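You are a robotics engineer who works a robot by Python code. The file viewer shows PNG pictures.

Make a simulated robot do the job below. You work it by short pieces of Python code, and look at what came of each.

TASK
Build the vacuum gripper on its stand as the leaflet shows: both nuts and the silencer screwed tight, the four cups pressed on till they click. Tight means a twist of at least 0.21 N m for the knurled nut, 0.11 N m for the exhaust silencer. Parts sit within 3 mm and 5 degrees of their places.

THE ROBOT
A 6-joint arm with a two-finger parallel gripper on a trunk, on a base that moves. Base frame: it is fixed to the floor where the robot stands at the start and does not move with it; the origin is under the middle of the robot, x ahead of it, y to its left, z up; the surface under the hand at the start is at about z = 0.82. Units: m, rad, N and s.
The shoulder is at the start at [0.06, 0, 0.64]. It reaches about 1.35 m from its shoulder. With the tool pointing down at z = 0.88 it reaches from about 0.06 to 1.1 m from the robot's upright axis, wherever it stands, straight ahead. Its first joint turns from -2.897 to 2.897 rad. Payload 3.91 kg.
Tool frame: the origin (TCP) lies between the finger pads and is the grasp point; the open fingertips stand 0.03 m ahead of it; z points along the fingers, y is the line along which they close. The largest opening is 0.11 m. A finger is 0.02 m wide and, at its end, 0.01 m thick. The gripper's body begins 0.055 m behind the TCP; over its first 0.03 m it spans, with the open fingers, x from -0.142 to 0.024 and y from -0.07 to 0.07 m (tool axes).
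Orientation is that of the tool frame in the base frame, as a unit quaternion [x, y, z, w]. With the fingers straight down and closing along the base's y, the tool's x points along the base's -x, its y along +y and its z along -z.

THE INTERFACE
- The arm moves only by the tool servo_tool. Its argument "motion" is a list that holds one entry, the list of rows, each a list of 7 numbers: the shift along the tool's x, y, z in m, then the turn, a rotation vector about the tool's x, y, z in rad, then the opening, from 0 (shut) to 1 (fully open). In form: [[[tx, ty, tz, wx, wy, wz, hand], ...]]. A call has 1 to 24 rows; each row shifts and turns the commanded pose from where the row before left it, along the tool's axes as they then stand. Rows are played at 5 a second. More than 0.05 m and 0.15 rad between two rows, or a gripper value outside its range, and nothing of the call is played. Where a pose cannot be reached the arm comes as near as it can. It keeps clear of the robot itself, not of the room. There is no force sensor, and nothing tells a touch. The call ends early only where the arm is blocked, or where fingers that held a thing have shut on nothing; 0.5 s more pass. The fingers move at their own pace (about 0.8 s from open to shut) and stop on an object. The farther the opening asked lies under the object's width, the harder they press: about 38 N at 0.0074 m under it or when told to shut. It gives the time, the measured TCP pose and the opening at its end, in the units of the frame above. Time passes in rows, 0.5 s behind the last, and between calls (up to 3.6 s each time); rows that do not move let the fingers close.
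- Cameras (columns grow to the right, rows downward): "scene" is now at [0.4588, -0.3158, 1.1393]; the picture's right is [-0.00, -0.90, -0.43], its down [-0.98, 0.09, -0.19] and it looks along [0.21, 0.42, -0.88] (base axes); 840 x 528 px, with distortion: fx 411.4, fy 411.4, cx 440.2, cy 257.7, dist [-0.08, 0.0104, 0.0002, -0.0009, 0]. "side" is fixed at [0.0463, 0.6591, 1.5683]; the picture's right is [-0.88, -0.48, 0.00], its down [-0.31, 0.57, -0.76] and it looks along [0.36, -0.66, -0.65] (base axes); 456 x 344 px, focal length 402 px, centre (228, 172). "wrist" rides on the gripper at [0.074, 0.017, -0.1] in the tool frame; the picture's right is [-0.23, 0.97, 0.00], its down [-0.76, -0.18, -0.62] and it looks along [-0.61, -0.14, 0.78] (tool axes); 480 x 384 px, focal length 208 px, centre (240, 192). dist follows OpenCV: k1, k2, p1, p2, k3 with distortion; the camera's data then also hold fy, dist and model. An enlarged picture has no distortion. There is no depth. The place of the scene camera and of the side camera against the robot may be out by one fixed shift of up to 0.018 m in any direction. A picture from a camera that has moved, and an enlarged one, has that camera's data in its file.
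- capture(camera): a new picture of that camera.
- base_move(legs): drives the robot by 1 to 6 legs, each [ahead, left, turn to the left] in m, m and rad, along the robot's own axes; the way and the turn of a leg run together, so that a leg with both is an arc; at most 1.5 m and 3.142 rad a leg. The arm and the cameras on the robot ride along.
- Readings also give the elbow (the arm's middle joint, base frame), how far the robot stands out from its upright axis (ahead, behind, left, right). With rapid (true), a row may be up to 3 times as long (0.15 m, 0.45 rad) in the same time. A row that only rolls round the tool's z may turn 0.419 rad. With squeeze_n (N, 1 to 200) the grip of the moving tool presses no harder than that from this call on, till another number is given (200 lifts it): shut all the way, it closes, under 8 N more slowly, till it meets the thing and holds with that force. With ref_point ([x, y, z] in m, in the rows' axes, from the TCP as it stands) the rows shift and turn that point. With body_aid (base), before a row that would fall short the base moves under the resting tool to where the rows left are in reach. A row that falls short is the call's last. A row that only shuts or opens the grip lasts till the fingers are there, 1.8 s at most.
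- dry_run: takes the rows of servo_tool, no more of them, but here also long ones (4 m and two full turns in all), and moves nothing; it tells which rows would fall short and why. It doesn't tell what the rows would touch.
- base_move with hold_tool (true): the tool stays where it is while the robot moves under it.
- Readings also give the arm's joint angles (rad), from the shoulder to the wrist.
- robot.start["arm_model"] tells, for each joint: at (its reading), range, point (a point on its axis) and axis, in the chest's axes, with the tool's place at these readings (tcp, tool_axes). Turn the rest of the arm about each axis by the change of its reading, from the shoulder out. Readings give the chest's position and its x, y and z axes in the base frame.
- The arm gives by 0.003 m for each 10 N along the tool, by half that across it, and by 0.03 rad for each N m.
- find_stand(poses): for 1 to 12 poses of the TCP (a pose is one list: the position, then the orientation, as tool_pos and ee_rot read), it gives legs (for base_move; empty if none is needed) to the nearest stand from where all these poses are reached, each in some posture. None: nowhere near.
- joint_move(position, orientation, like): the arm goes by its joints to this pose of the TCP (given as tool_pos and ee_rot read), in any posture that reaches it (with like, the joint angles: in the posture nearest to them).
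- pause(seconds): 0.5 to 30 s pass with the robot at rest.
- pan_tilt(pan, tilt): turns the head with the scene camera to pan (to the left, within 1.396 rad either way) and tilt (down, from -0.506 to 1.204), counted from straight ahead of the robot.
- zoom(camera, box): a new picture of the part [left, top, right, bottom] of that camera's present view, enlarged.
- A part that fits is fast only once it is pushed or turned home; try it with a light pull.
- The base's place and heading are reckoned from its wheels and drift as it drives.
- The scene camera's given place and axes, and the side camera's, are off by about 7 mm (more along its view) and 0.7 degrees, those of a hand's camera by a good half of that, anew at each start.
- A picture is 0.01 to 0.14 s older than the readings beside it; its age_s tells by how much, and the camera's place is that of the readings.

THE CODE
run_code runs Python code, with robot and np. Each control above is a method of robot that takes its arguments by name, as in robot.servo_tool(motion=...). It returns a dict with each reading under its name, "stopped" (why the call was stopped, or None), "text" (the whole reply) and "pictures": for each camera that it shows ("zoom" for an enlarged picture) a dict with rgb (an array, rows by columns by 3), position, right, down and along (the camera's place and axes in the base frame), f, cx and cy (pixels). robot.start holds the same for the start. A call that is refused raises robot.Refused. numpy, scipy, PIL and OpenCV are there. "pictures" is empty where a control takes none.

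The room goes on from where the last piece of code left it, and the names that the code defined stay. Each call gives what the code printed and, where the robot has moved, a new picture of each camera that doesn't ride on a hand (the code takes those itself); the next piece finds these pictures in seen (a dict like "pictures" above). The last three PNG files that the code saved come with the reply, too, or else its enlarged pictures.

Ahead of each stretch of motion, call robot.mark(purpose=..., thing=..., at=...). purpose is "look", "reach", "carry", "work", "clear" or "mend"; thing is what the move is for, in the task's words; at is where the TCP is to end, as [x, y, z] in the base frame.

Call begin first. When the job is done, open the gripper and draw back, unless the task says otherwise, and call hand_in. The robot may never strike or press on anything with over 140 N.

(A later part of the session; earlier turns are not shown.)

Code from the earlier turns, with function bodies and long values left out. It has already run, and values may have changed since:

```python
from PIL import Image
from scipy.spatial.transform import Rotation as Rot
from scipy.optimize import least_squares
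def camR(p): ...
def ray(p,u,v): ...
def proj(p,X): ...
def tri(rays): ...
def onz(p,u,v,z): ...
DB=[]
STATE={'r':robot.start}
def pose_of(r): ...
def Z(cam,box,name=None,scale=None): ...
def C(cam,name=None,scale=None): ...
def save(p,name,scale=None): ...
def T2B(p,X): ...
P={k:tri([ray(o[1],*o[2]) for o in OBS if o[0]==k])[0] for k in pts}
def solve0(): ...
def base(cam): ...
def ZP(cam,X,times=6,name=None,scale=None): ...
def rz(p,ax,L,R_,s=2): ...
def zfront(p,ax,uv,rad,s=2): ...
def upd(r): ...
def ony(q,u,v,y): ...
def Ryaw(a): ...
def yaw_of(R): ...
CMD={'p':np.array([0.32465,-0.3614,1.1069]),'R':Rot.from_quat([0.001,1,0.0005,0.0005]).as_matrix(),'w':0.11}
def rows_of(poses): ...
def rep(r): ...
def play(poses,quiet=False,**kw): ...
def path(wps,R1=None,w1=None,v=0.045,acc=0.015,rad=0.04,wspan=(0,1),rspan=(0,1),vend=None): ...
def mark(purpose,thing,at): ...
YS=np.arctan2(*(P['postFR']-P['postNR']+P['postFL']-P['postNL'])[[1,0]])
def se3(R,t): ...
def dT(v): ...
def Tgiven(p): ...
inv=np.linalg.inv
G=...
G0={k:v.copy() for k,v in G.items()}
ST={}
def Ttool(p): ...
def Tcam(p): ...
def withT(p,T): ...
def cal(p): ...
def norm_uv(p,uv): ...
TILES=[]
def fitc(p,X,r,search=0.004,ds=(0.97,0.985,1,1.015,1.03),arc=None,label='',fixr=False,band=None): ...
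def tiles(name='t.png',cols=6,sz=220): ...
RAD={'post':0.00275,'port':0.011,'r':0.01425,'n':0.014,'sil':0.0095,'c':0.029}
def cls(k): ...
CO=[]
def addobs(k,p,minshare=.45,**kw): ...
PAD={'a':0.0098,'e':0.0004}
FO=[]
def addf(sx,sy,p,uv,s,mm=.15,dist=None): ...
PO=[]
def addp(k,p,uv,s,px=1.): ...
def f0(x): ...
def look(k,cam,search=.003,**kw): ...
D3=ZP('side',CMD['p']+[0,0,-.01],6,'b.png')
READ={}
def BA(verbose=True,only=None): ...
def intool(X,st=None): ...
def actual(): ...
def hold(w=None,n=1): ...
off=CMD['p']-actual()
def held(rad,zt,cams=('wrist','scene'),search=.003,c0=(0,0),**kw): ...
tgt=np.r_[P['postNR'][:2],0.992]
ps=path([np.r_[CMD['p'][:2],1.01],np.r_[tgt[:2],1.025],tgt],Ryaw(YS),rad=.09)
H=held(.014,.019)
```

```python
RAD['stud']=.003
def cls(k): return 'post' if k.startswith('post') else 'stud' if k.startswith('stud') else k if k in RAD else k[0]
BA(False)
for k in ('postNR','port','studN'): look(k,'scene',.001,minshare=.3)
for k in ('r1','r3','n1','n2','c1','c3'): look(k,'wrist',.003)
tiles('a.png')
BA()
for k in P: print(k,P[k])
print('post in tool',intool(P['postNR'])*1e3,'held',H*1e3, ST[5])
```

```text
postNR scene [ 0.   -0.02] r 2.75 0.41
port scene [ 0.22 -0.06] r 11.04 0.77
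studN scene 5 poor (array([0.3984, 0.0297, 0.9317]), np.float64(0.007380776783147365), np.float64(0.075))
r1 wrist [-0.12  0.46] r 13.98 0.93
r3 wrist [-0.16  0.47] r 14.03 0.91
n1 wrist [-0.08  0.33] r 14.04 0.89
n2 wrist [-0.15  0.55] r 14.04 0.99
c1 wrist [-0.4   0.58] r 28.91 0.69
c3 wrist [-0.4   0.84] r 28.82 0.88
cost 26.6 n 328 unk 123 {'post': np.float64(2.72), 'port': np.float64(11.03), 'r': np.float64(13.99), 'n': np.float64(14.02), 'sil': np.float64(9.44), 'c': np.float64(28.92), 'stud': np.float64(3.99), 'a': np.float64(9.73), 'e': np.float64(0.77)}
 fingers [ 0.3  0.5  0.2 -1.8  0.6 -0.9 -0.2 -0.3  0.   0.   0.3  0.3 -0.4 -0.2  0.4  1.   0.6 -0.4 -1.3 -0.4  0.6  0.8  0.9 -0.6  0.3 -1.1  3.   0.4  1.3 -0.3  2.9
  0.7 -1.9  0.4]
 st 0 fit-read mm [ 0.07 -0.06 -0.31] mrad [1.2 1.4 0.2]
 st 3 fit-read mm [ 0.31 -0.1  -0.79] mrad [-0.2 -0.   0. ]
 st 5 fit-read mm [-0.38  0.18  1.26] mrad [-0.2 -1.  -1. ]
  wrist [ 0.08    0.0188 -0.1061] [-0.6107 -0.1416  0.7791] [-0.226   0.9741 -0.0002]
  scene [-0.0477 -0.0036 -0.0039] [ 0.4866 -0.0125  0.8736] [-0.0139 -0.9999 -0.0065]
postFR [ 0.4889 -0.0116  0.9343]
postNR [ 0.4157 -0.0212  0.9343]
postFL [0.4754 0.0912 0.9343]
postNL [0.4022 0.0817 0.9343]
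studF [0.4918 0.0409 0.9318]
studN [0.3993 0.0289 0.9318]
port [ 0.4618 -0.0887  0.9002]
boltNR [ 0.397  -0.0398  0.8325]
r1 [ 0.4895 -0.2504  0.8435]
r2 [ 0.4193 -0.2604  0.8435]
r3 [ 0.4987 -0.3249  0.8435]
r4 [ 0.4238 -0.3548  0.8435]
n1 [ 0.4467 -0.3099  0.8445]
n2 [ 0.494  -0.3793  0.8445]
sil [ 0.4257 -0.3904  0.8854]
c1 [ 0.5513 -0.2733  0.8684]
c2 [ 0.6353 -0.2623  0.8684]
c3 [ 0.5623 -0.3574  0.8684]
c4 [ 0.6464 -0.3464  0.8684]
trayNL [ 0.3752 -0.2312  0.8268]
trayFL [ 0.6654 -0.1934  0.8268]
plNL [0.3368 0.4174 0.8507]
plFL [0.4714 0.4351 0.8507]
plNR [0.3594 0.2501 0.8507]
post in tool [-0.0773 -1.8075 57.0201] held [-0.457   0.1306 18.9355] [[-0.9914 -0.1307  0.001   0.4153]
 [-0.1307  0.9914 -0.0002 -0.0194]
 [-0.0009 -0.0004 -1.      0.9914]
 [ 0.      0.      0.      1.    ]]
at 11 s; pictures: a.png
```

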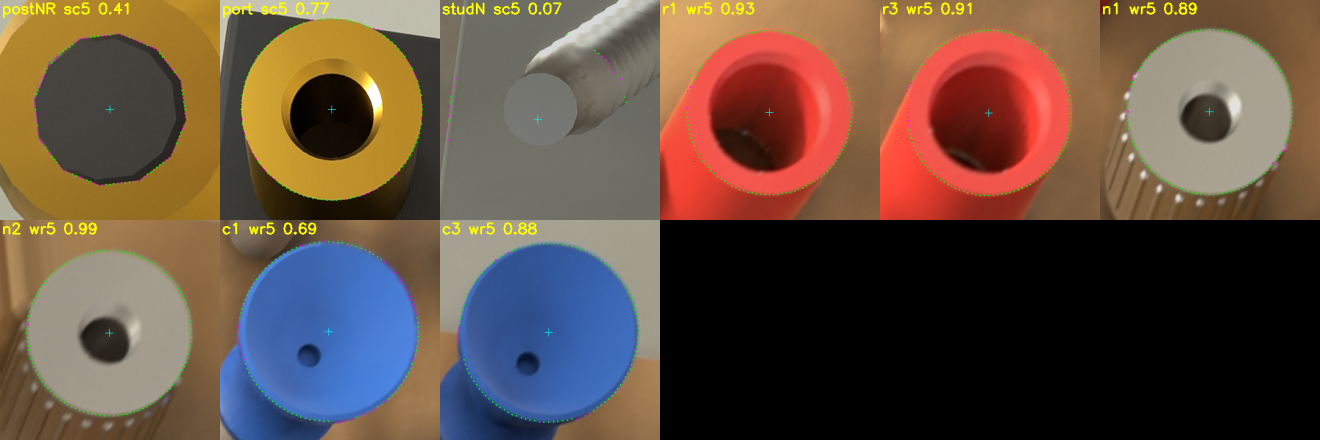

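```python
RAD['stud']=.003
look('studN','scene',.0015,minshare=.3); TILES.clear()
def pose_fit():
    n=STATE['n']; ob=[o for o in CO if o[1]['st']==n and o[1]['cam']!='side']; T0=se3(*pose_of(STATE['r'])[::-1])
    def f(x):
        T=T0@dT(x); out=[x[:3]/.002,x[3:]/.001]
        for k,p,uv,rr,sg in ob:
            c=inv(T@G[p['cam']])@np.r_[P[k],1]; out+=[(c[:2]/c[2]-uv)/sg,[(RAD[cls(k)]/c[2]-rr)/sg]]
        return np.concatenate(out)
    s_=least_squares(f,np.zeros(6),x_scale=1e-3,loss='soft_l1',f_scale=1.5); ST[n]=T0@dT(s_.x); return s_,ob
import io,contextlib
def locate(scene=(),wrist=(),search=.0025):
    with contextlib.redirect_stdout(io.StringIO()):
        for k in scene: look(k,'scene',search,minshare=.3)
        for k in wrist: look(k,'wrist',search,minshare=.55)
    s_,ob=pose_fit(); T=ST[STATE['n']]
    print(' located',T[:3,3],'-cmd',np.round((T[:3,3]-CMD['p'])*1e3,2),'-read',np.round((T[:3,3]-pose_of(STATE['r'])[0])*1e3,2),'z axis mrad',np.round(T[:2,2]*1e3,1),'yaw %.4f'%yaw_of(T),'res',{o[0]+o[1]['cam'][0]:float(round(np.abs(e).max(),1)) for o,e in zip(ob,s_.fun[6:].reshape(-1,3))})
    return T
def heldw(H): return (ST[STATE['n']]@np.r_[H,1])[:3]
d=P['postNR']-heldw(H); d[2]=0.9605-actual()[2]
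r=play(path([CMD['p']+[d[0],d[1],-.015],CMD['p']+d],v=.015,acc=.008))
locate(['port','studN'],['postFR','postNL','postFL','port','n1','r1']); print('err',(heldw(H)-P['postNR'])*1e3)
TILES.clear(); ZP('wrist',P['postNR'],4,'a.png')
```

```text
studN scene [-0.74  0.04] r 3.0 0.52
t 12.2 pos [ 0.4159 -0.0234  0.9605] yaw 0.1321 w 0.0264 | meas-cmd mm [ 0.53 -0.57 -0.64] mrad [-0.  0.  2.] J7 -0.195 stopped: None
 located [ 0.4154 -0.0231  0.9606] -cmd [ 0.06 -0.32 -0.54] -read [-0.47  0.25  0.1 ] z axis mrad [1.1 0.2] yaw 0.1310 res {'ports': 5.8, 'studNs': 0.7, 'postNLw': 0.6, 'n1w': 0.8, 'r1w': 0.2}
err [ 0.1935 -1.7391  7.3219]
at 12 s; pictures: scene, side, a.png
```

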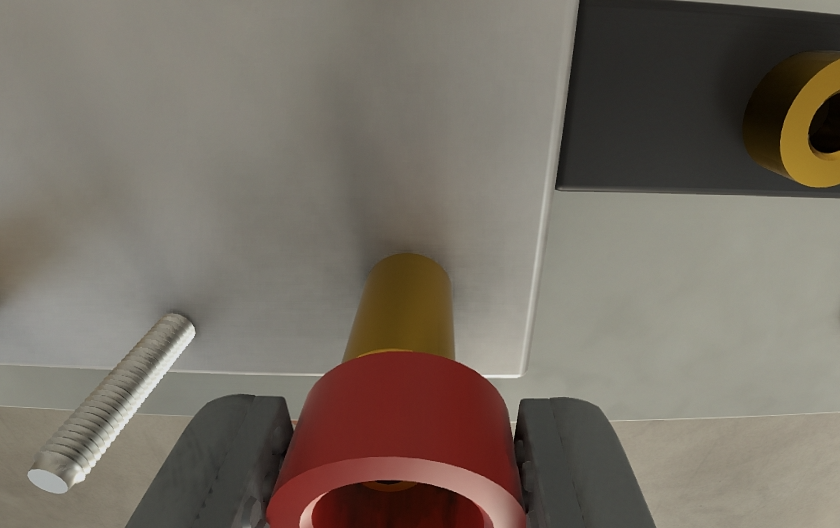

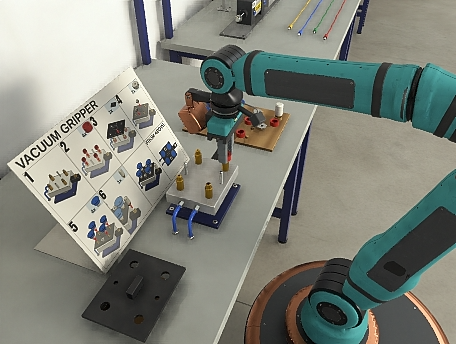

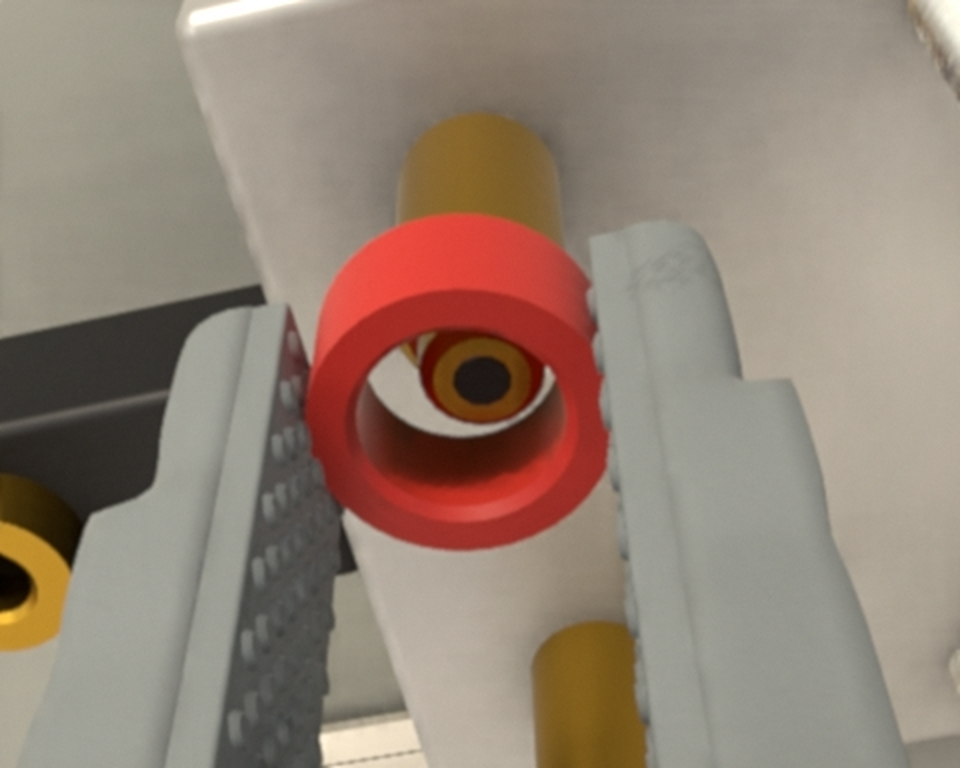

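```python
CO[:]=[o for o in CO if not(o[0]=='port' and o[1]['st']==6)]
locate(['studN'],['postNR']); print('err',(heldw(H)-P['postNR'])*1e3)
r=play(path([CMD['p']+[0,.0009,-.003]],v=.015,acc=.004))
locate(['studN'],['postNR','postNL','n1','r1']); print('err',(heldw(H)-P['postNR'])*1e3); print(r['joint angles'])
tiles('a.png')
```

```text
located [ 0.4155 -0.0232  0.9606] -cmd [ 0.13 -0.32 -0.55] -read [-0.41  0.25  0.09] z axis mrad [0.4 0.1] yaw 0.1313 res {'postNLw': 0.5, 'n1w': 0.4, 'r1w': 0.6, 'studNs': 0.8, 'postNRw': 0.7}
err [ 0.2458 -1.7451  7.3096]
t 13.0 pos [ 0.4158 -0.0202  0.9586] yaw 0.1321 w 0.0264 | meas-cmd mm [0.43 1.73 0.46] mrad [-0.  0.  2.] J7 -0.194 stopped: None
 located [ 0.4155 -0.0225  0.9579] -cmd [ 0.13 -0.61 -0.26] -read [-0.3  -2.34 -0.73] z axis mrad [ 1.  -0.2] yaw 0.1317 res {'postNRw': 0.4, 'postNLw': 0.6, 'n1w': 0.4, 'r1w': 0.7}
err [ 0.265  -1.1378  4.5964]
[0.061, -0.408, 0.0, 2.135, -0.002, 1.414, -0.194]
at 13 s; pictures: scene, side, a.png
```

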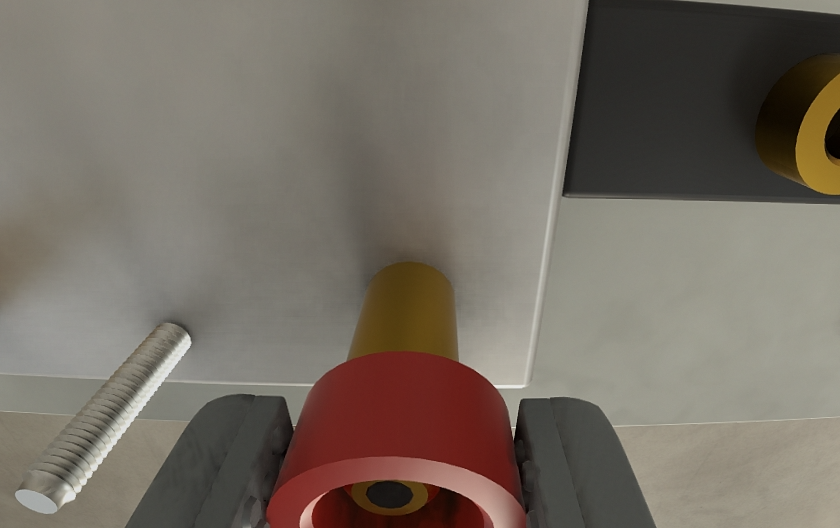

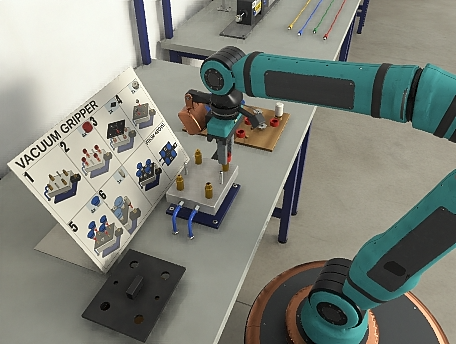

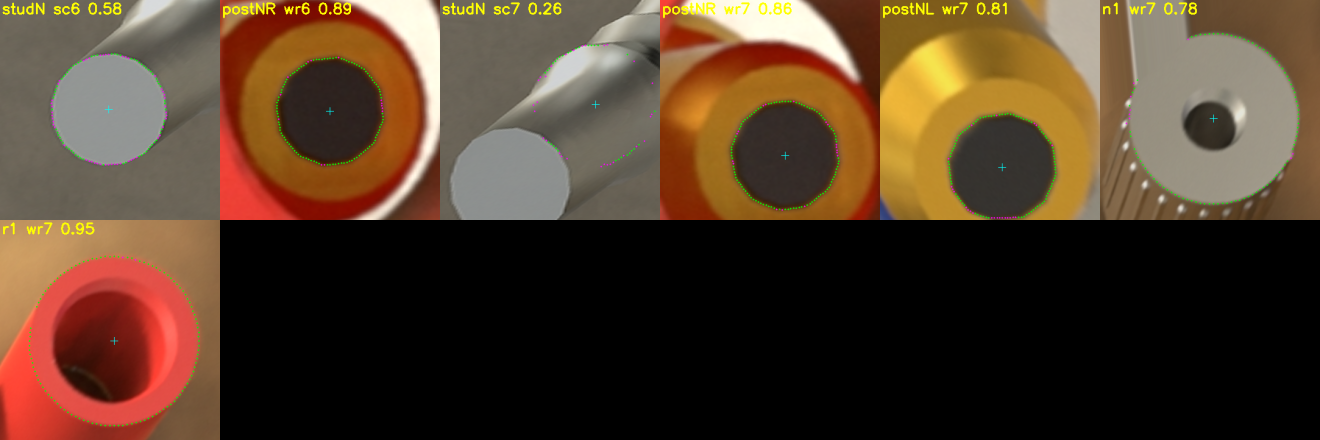

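```python
p1=CMD['p']+[-.0003,.0012,-.0005]; p2=np.r_[p1[:2],0.9278+.0004]
ps=[(p1,CMD['R'],0.)]; sv=CMD['p']; CMD['p']=p1; ps+=path([p2],v=.009,acc=.003); CMD['p']=sv
r=play(ps)
def guess(off=(0,0,0)): ST[STATE['n']]=se3(pose_of(STATE['r'])[1],(CMD['p']+off)*.6+.4*pose_of(STATE['r'])[0])
guess(); locate([],['postNR','postNL','r1']); H2=held(.014,.019); print('err',(heldw(H2)-P['postNR'])*1e3); tiles('a.png')
ZP('side',P['postNR']-[0,0,.03],8,'b.png')
```

```text
t 14.8 pos [ 0.4156 -0.0206  0.9276] yaw 0.1321 w 0.0264 | meas-cmd mm [ 0.53  0.13 -0.6 ] mrad [-0.  0.  2.] J7 -0.188 stopped: None
 located [ 0.4154 -0.0214  0.9275] -cmd [ 0.33 -0.66 -0.65] -read [-0.2  -0.79 -0.05] z axis mrad [ 0.  -0.4] yaw 0.1315 res {'postNRw': 0.2, 'postNLw': 0.3, 'r1w': 0.1}
 held wrist [-0.16  0.03 19.  ] r 13.81 share 0.38 by size [-1.29 -0.23 20.77]
 held scene [ 0.04  0.35 19.  ] r 14.2 share 0.45 by size [-0.63  0.29 18.68]
 held tri [-0.11  0.19 18.91] 0.14
err [ -0.2074   0.0254 -25.7047]
at 15 s; pictures: scene, side, a.png, b.png
```

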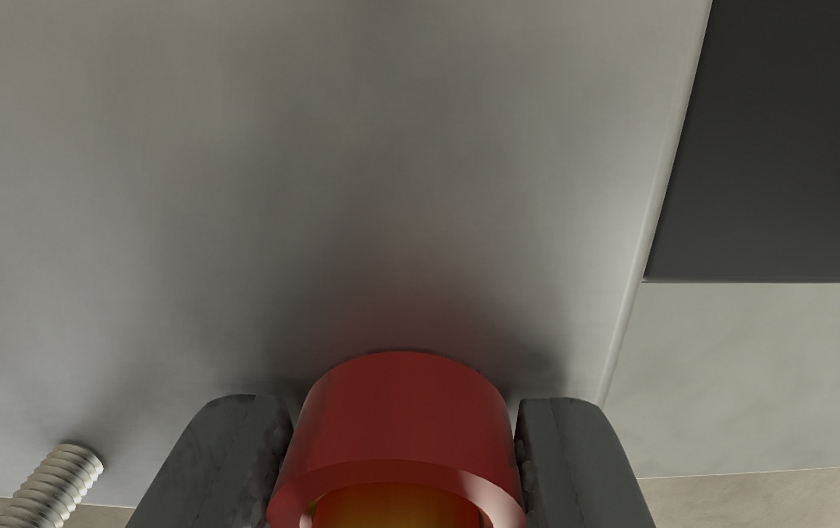

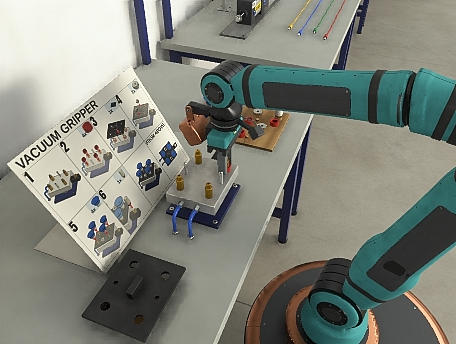

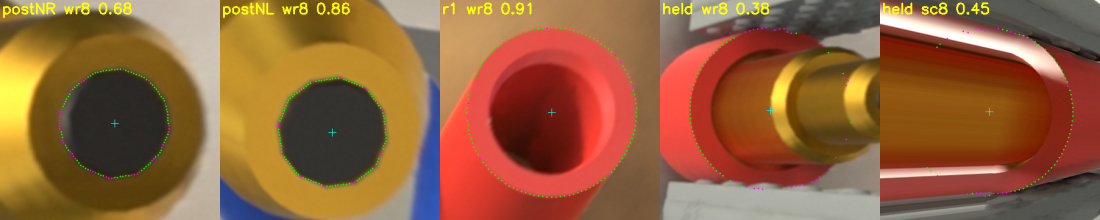

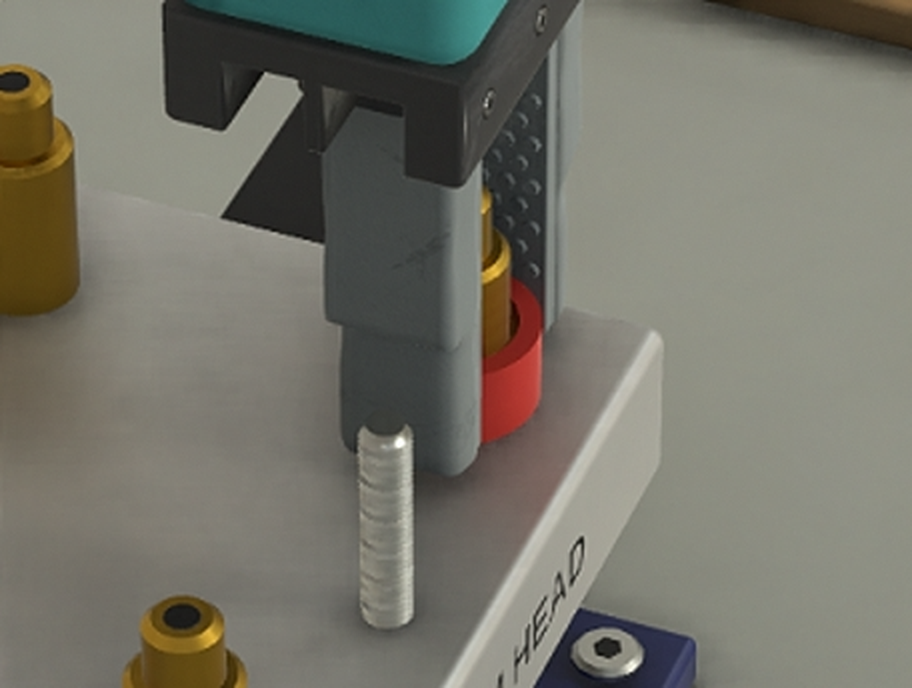

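```python
def path(wps,R1=None,w1=None,v=0.045,acc=0.015,dec=0.007,rad=0.04,wspan=(0,1),rspan=(0,1),start=None):
    p0,R0,w0=(CMD['p'],CMD['R'],CMD['w']) if start is None else start
    pts_=[np.array(p0,float)]+[np.array(x,float) for x in wps]
    R1=R0 if R1 is None else R1; w1=w0 if w1 is None else w1
    dense=[pts_[0]]
    for i in range(1,len(pts_)-1):
        a,b,c=pts_[i-1:i+2]; la,lc=np.linalg.norm(a-b),np.linalg.norm(c-b); rr=rad[i-1] if np.ndim(rad) else rad
        ra,rc=(rr if np.ndim(rr) else (rr,rr)); ra,rc=min(ra,la*(1 if i==1 else .5)),min(rc,lc*(1 if i==len(pts_)-2 else .5))
        A,B=b+(a-b)/la*ra,b+(c-b)/lc*rc
        dense+=[(1-t)**2*A+2*t*(1-t)*b+t*t*B for t in np.linspace(0,1,15)]
    dense.append(pts_[-1]); dense=np.array(dense)
    S=np.r_[0,np.cumsum(np.linalg.norm(np.diff(dense,axis=0),axis=1))]; L=S[-1]
    rv=Rot.from_matrix(R0.T@R1).as_rotvec(); ang=np.linalg.norm(rv)
    sp=lambda f,s:np.clip((f-s[0])/(s[1]-s[0]),0,1)
    ss=np.linspace(0,L,801); vv=np.full(801,float(v)); h=L/800
    if ang>1e-6: m=(ss>=rspan[0]*L)&(ss<=rspan[1]*L); vv[m]=min(v,0.143/ang*L*(rspan[1]-rspan[0]))
    vv[0]=vv[-1]=0
    for i in range(1,801): vv[i]=min(vv[i],np.sqrt(vv[i-1]**2+2*acc*h))
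    for i in range(799,-1,-1): vv[i]=min(vv[i],np.sqrt(vv[i+1]**2+2*dec*h))
    tt=np.r_[0,np.cumsum(h/((vv[1:]+vv[:-1])/2))]; n=max(1,int(np.ceil(tt[-1]-.02)))
    f=np.interp(np.arange(1,n+1)/n*tt[-1],tt,ss)/L
    return [(np.array([np.interp(x*L,S,dense[:,k]) for k in range(3)]),R0@Rot.from_rotvec(rv*sp(x,rspan)).as_matrix(),w0+(w1-w0)*sp(x,wspan)) for x in f]
def grip(ps,w): return ps+[(ps[-1][0],ps[-1][1],w)]
CMD['p']=CMD['p']+[.0002,-.0005,-.0005]
up=np.r_[CMD['p'][:2],0.975]
mark('clear','spacer',up)
play(hold(0.042),quiet=True)
tgt=np.r_[P['r1'][:2],0.8625]
ps=path([np.r_[CMD['p'][:2],1.0],np.r_[tgt[:2],0.98],tgt],Ryaw(YS),rad=[(.03,.07),(.09,.07)])
k=next(i for i,x in enumerate(ps) if x[0][2]>.97); print(len(ps),k); print(np.array([x[0] for x in ps]))
mark('reach','spacer',tgt)
r=play(grip(ps,0.))
H=held(.014,.019); tiles('a.png')
```

```text
14 2
[[ 0.4153 -0.0212  0.9345]
 [ 0.4153 -0.0212  0.9548]
 [ 0.4177 -0.0288  0.9861]
 [ 0.4303 -0.0678  0.9951]
 [ 0.4435 -0.1084  0.9924]
 [ 0.4566 -0.1489  0.9889]
 [ 0.4697 -0.1893  0.9836]
 [ 0.4812 -0.2248  0.9678]
 [ 0.4878 -0.245   0.9408]
 [ 0.4895 -0.2503  0.9131]
 [ 0.4895 -0.2504  0.891 ]
 [ 0.4895 -0.2504  0.8751]
 [ 0.4895 -0.2504  0.8657]
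 [ 0.4895 -0.2504  0.8625]]
t 19.6 pos [ 0.4892 -0.251   0.8616] yaw 0.1341 w 0.0273 | meas-cmd mm [-0.33 -0.58 -0.9 ] mrad [2.  0.1 3.9] J7 -0.663 stopped: None
 held wrist [-0.34 -0.1  19.  ] r 14.06 share 0.73 by size [-0.   -0.02 18.47]
 held scene [ 0.99  0.39 19.  ] r 14.37 share 0.48 by size [-0.25  0.28 18.42]
 held tri [-0.03  0.14 18.5 ] 0.16
at 20 s; pictures: scene, side, a.png
```

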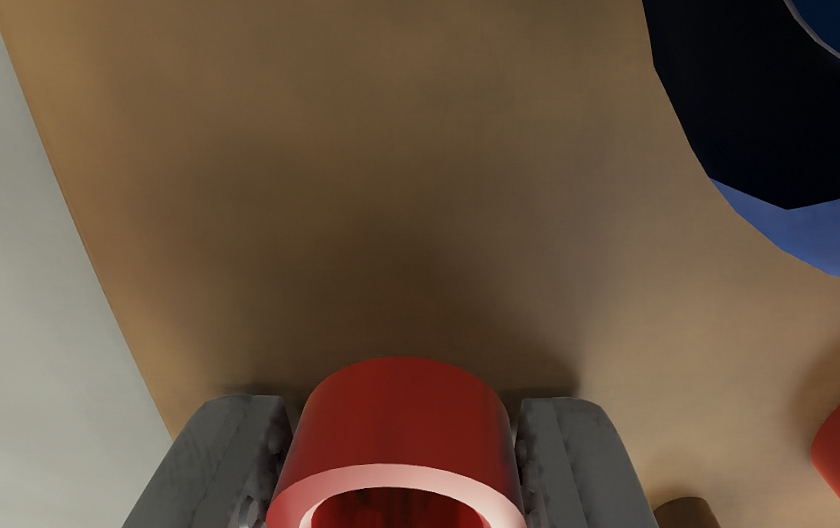

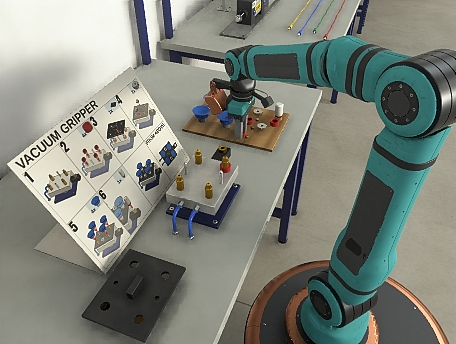

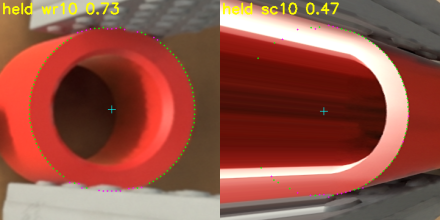

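```python
def over(k,H,R,z): return np.r_[(P[k]-R@H)[:2],z]
def carry_spacer(k,yaw):
    R=Ryaw(yaw); tgt=over(k,H,R,0.9265+H[2]+.014)
    mark('carry','spacer',np.r_[tgt[:2],0.927])
    ps=path([np.r_[CMD['p'][:2],1.0],np.r_[tgt[:2],1.02],tgt],R,rad=[(.08,.09),(.08,.04)],dec=.005,rspan=(.15,.85)); print(len(ps))
    play(ps); guess()
carry_spacer('postFR',YS)
locate(['postFR'],['postFR','postNR','postNL','postFL','port']); H=held(.014,H[2]); print('err',(heldw(H)-P['postFR'])*1e3); tiles('a.png',7)
```

```text
15
t 22.9 pos [ 0.4882 -0.0113  0.9614] yaw 0.1341 w 0.0273 | meas-cmd mm [-0.68  0.47  2.4 ] mrad [-0.  -0.   3.9] J7 -0.157 stopped: None
 located [ 0.489  -0.0118  0.96  ] -cmd [0.11 0.01 1.01] -read [ 0.8  -0.46 -1.39] z axis mrad [-0.3  1.8] yaw 0.1317 res {'postFRw': 0.5, 'postNRw': 0.2, 'postFLw': 0.6, 'portw': 0.4}
 held wrist [ 0.05 -0.03 18.5 ] r 13.92 share 0.74 by size [-0.41 -0.14 19.22]
 held scene [-0.14  0.29 18.5 ] r 13.98 share 0.43 by size [-0.07  0.3  18.54]
 held tri [ 0.01  0.13 18.55] 0.17
err [0.0717 0.0267 7.1192]
at 23 s; pictures: scene, side, a.png
```

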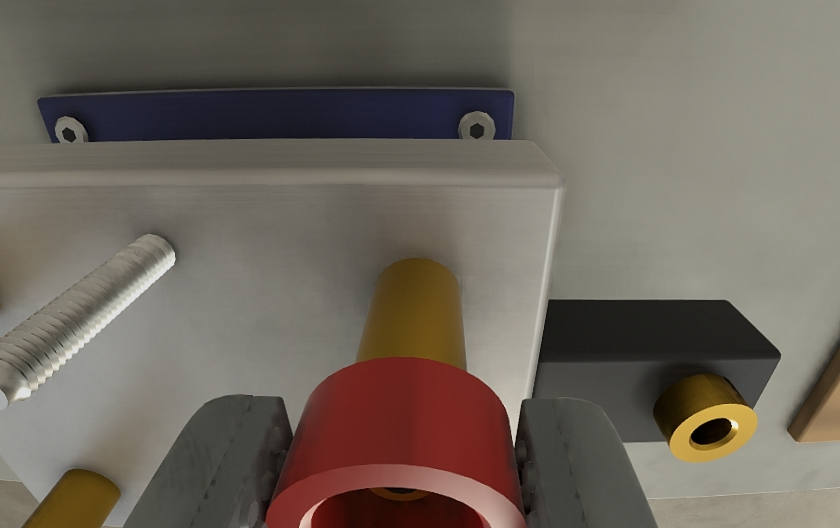

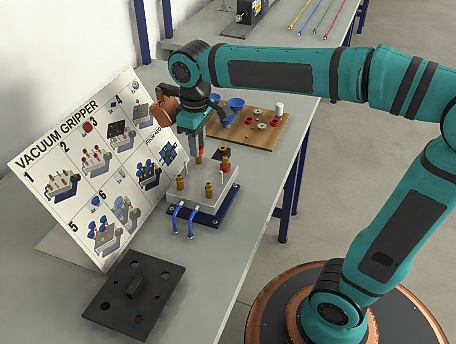

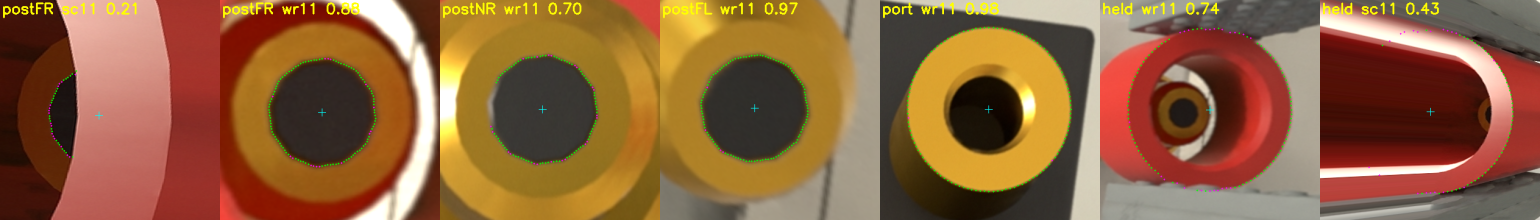

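```python
look('studF','wrist',.0015); look('port','scene',.001); tiles('b.png')
def drop_spacer(k):
    e=P[k]-heldw(H); p1=CMD['p']+[e[0],e[1],-.003]; p2=np.r_[p1[:2],0.8945+H[2]+.014]
    play(path([p1,p2],v=.011,acc=.003,dec=.005,rad=.002)); guess()
    H2=held(.014,H[2],cams=('scene',)); 
drop_spacer('postFR'); ZP('side',P['postFR']-[0,0,.03],8,'c.png')
mark('clear','spacer',np.r_[CMD['p'][:2],0.98]); play(hold(0.042),quiet=True)
tgt=np.r_[P['r3'][:2],0.8625]; mark('reach','spacer',tgt)
r=play(grip(path([np.r_[CMD['p'][:2],1.0],np.r_[tgt[:2],0.98],tgt],Ryaw(YS),rad=[(.03,.07),(.09,.07)]),0.))
H=held(.014,.019); tiles('a.png')
```

```text
studF wrist [0.45 0.28] r 3.02 0.83
port scene 11 poor (array([ 0.4611, -0.09  ,  0.9002]), np.float64(0.011311517868139977), np.float64(0.38333333333333336))
t 24.4 pos [ 0.4884 -0.0123  0.9288] yaw 0.1341 w 0.0273 | meas-cmd mm [-0.41 -0.51  1.75] mrad [-0.  -0.   3.9] J7 -0.161 stopped: None
 held scene [-0.12  0.32 18.55] r 13.95 share 0.41 by size [ 0.05  0.34 18.63]
t 29.3 pos [ 0.5005 -0.3263  0.8635] yaw 0.1341 w 0.0269 | meas-cmd mm [ 1.78 -1.45  1.  ] mrad [2.  0.1 3.9] J7 -0.77 stopped: None
 held wrist [ 0.85  0.   19.  ] r 13.98 share 0.75 by size [ 0.76 -0.02 19.14]
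 held scene [ 0.55  0.24 19.  ] r 13.94 share 0.48 by size [ 0.76  0.26 19.1 ]
 held tri [ 0.78  0.12 19.09] 0.14
at 29 s; pictures: scene, side, b.png, c.png, a.png
```

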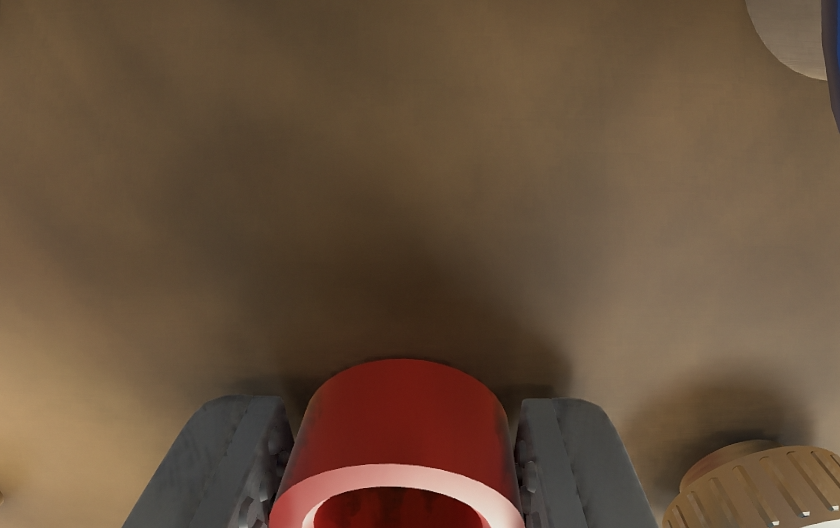

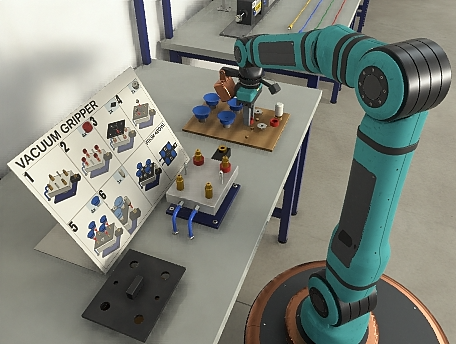

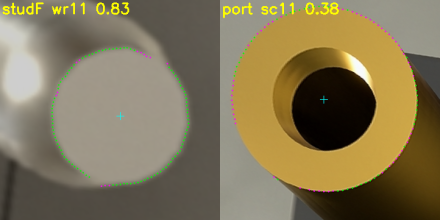

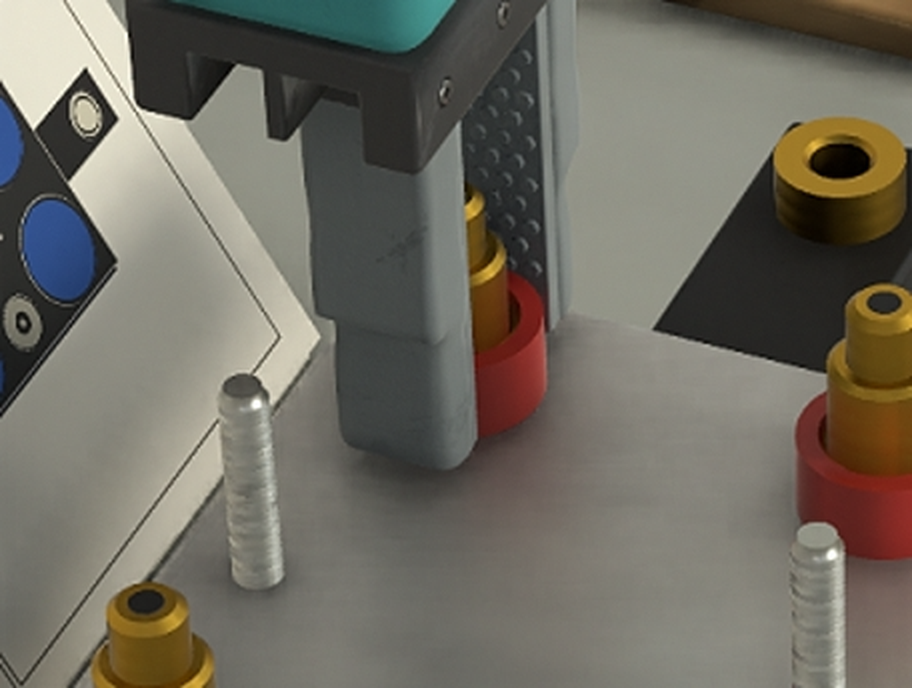

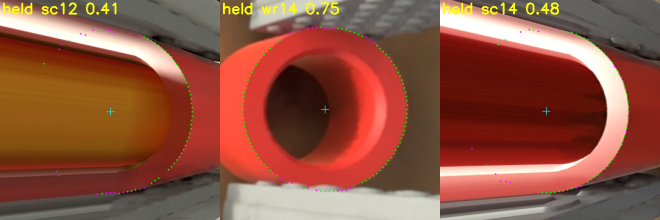

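```python
p11=[p for p in DB if p['st']==11 and p['cam']=='scene'][-1]; addobs('port',p11,minshare=.3,search=.002)
carry_spacer('postFL',YS)
locate(['studF'],['postFR','postNR','postNL','postFL','port','studF','studN']); H=held(.014,H[2]); print('err',(heldw(H)-P['postFL'])*1e3); tiles('a.png',6)
C('wrist','b.png')
```

```text
19
t 33.6 pos [0.475  0.0922 0.9602] yaw 0.1341 w 0.0269 | meas-cmd mm [-1.2   1.01  0.61] mrad [-0.  -0.   3.9] J7 0.086 stopped: None
 located [0.4758 0.0912 0.9595] -cmd [-0.38  0.05 -0.09] -read [ 0.81 -0.97 -0.7 ] z axis mrad [-0.3  0.9] yaw 0.1315 res {'studFs': 7.3, 'postFRw': 0.6, 'postNRw': 0.5, 'postNLw': 0.5, 'postFLw': 1.4, 'portw': 0.1, 'studFw': 3.3, 'studNw': 4.1}
 held wrist [ 0.85 -0.02 19.09] r 13.91 share 0.8 by size [ 0.34 -0.14 19.89]
 held scene [ 0.55  0.31 19.09] r 13.89 share 0.42 by size [ 0.93  0.34 19.27]
 held tri [ 0.78  0.15 19.18] 0.18
err [-0.3936  0.0855  6.0012]
at 34 s; pictures: scene, side, a.png, b.png
```

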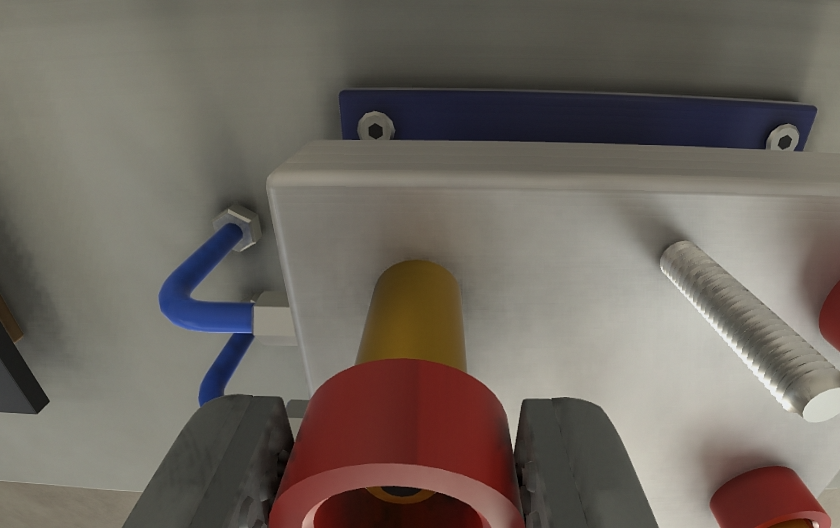

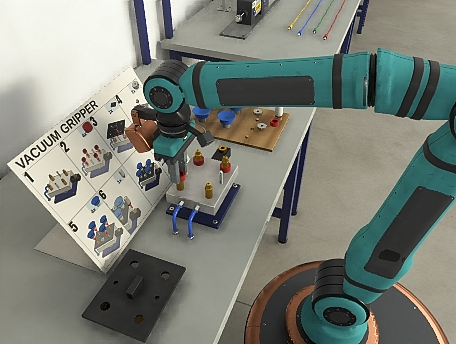

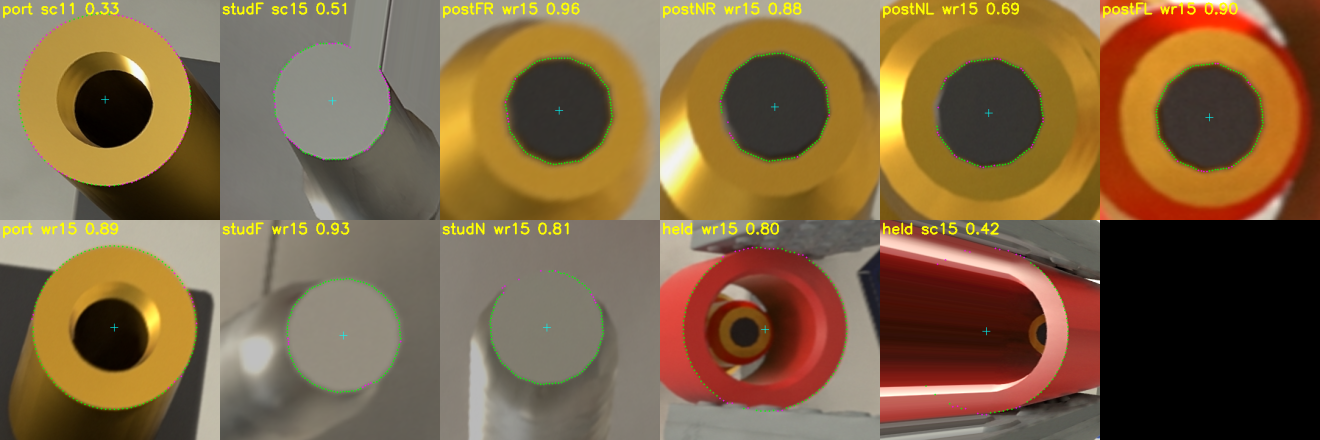

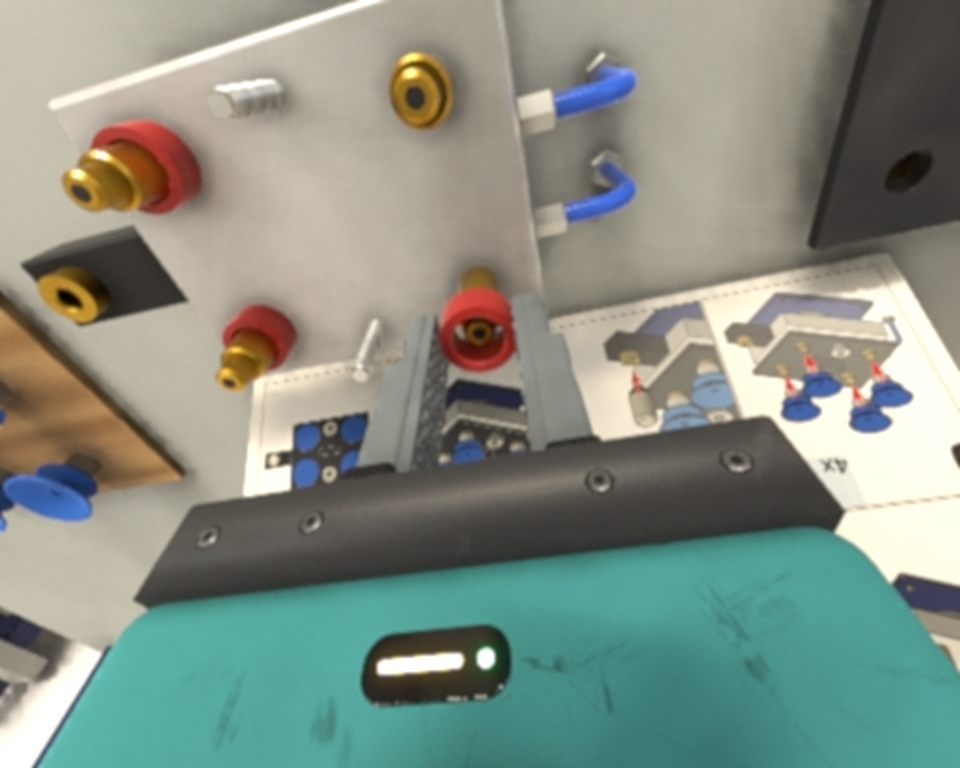

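```python
PO[:]=[o for o in PO if not o[0].startswith('stud')]
BA()
for k in ('postFR','postNR','postFL','postNL','studF','studN','port'): print(k,P[k])
H=held(.014,H[2]); print('err',(heldw(H)-P['postFL'])*1e3); TILES.clear()
assert np.abs((heldw(H)-P['postFL'])[:2]).max()<.001
drop_spacer('postFL'); ZP('side',P['postFL']-[0,0,.03],8,'c.png')
mark('clear','spacer',np.r_[CMD['p'][:2],0.98]); play(hold(0.042),quiet=True)
tgt=np.r_[P['r4'][:2],0.8625]; mark('reach','spacer',tgt)
ps=path([np.r_[CMD['p'][:2],1.005],np.r_[tgt[:2],1.0],tgt+[0,0,.03]],Ryaw(YS+np.pi/2),rad=[(.03,.07),(.09,.06)],rspan=(.1,.88)); print(len(ps))
r=play(ps); guess(); TILES.clear()
locate(['r4','n1'],['r4','n1','n2','sil']); tiles('a.png'); print(intool(P['r4'])*1e3)
```

```text
cost 40.7 n 431 unk 153 {'post': np.float64(2.71), 'port': np.float64(11.06), 'r': np.float64(14.01), 'n': np.float64(14.03), 'sil': np.float64(9.45), 'c': np.float64(28.95), 'stud': np.float64(3.02), 'a': np.float64(9.64), 'e': np.float64(0.78)}
 fingers [ 0.1  0.5  0.1 -2.2  0.7 -0.8 -0.4 -0.7 -0.1  0.   0.5  0.4 -0.4 -0.6  0.2  0.9 -0.1 -0.6 -0.7  0.2  0.6  0.8  0.9 -0.6  0.1 -1.4  3.7  0.2  2.8  0.2  3.7
  0.6 -1.8  0.3]
 st 0 fit-read mm [ 0.14  0.   -0.01] mrad [1.1 1.3 0.9]
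 st 3 fit-read mm [ 0.38  0.15 -0.54] mrad [ 0.1 -0.   1.2]
 st 5 fit-read mm [-0.54  0.71  1.66] mrad [-0.5 -1.2 -0.2]
 st 6 fit-read mm [-0.6   0.75  0.59] mrad [0.2 0.  0.3]
 st 7 fit-read mm [-0.42 -1.74 -0.36] mrad [-0.6 -0.7  0.4]
 st 8 fit-read mm [-0.33 -0.18  0.26] mrad [-0.6 -0.1  0.2]
 st 11 fit-read mm [ 0.77  0.17 -1.08] mrad [ 1.8  0.3 -1.6]
 st 15 fit-read mm [ 0.7  -0.19 -0.24] mrad [ 0.7  0.2 -1.9]
  wrist [ 0.08    0.0188 -0.1063] [-0.6108 -0.1411  0.7791] [-0.226   0.9741 -0.0008]
  scene [-0.0473 -0.0042 -0.0044] [ 0.4773 -0.0051  0.8787] [-0.0084 -1.     -0.0012]
postFR [ 0.489  -0.011   0.9346]
postNR [ 0.4157 -0.0206  0.9346]
postFL [0.4754 0.092  0.9346]
postNL [0.4021 0.0824 0.9346]
studF [0.4921 0.0418 0.9324]
studN [0.399  0.0296 0.9324]
port [ 0.4619 -0.0882  0.9005]
 held wrist [ 0.7  -0.04 19.18] r 13.93 share 0.79 by size [ 0.32 -0.13 19.78]
 held scene [ 1.27  0.14 19.18] r 14.14 share 0.42 by size [ 0.78  0.09 18.94]
 held tri [ 0.83  0.04 18.96] 0.05
err [-0.5227 -0.0487  6.379 ]
t 35.2 pos [0.4779 0.0907 0.9291] yaw 0.1341 w 0.0269 | meas-cmd mm [ 1.18 -0.53  1.64] mrad [-0.1  2.   3.9] J7 0.086 stopped: None
 held scene [ 0.73  0.11 18.96] r 13.95 share 0.45 by size [ 0.91  0.12 19.05]
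19
t 40.0 pos [ 0.4242 -0.3529  0.8934] yaw 1.7024 w 0.0419 | meas-cmd mm [0.17 1.67 0.9 ] mrad [ 0.4 -5.6  1.5] J7 -2.477 stopped: None
 located [ 0.4255 -0.3541  0.8937] -cmd [1.52 0.44 1.21] -read [ 1.35 -1.23  0.31] z axis mrad [ 3.7 -0.1] yaw 1.7027 res {'r4w': 0.7, 'n1w': 0.4, 'n2w': 0.5, 'silw': 0.7}
[ 0.2077  1.7447 50.0431]
at 40 s; pictures: scene, side, c.png, a.png
```

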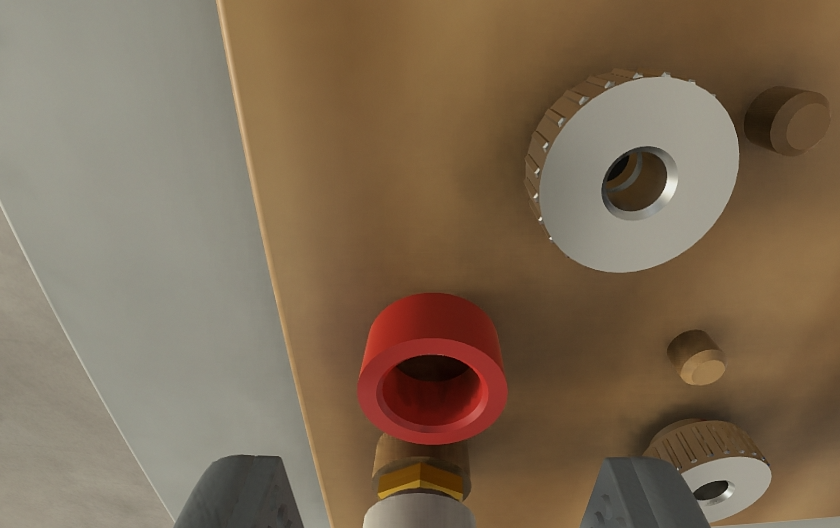

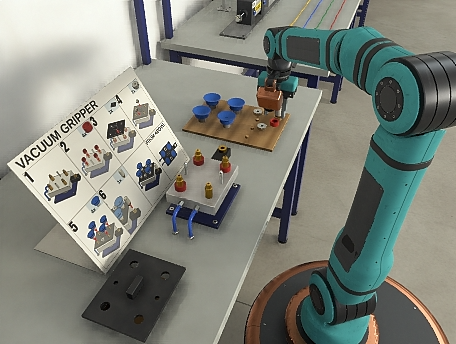

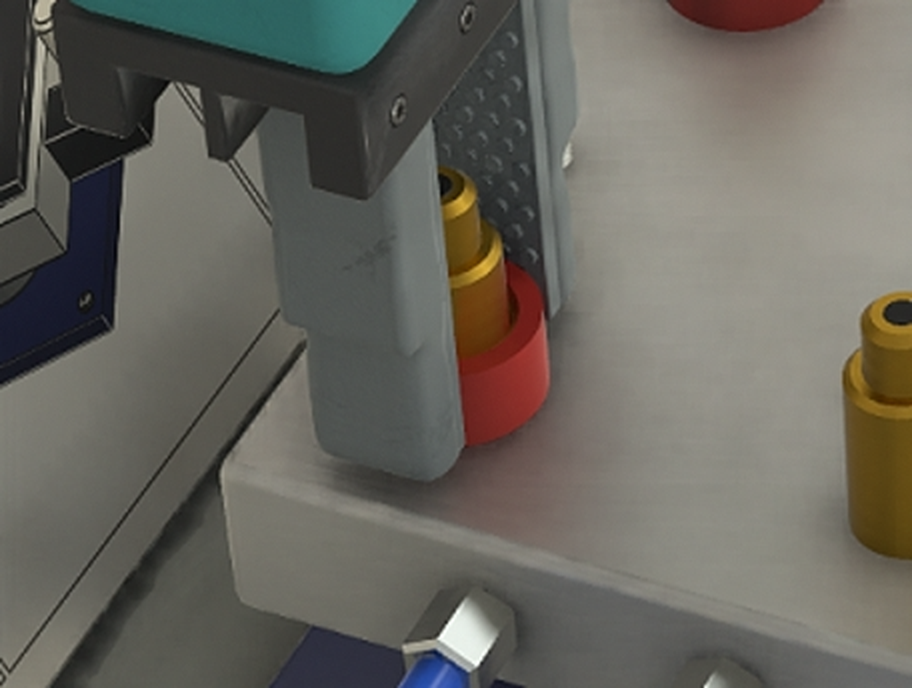

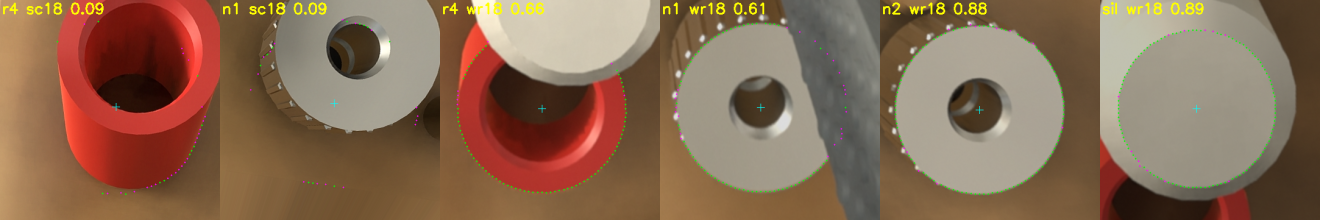

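```python
print(r['head pan, tilt'])
F18a=Z('scene',[190,420,362,528],'a.png'); F18b=Z('scene',[540,420,712,528],'b.png')
s=base('scene'); print(s['tR'].T@(s['position']-s['tp']), s['tR'].T@camR(s))
F18c=Z('wrist',[185,115,295,203],'c.png')
```

```text
[0.002, 0.499]
[-0.05   -0.0007 -0.0159] [[ 0.0002  0.8773  0.48  ]
 [-1.     -0.0008  0.0018]
 [ 0.0019 -0.48    0.8773]]
at 40 s; pictures: a.png, b.png, c.png
```

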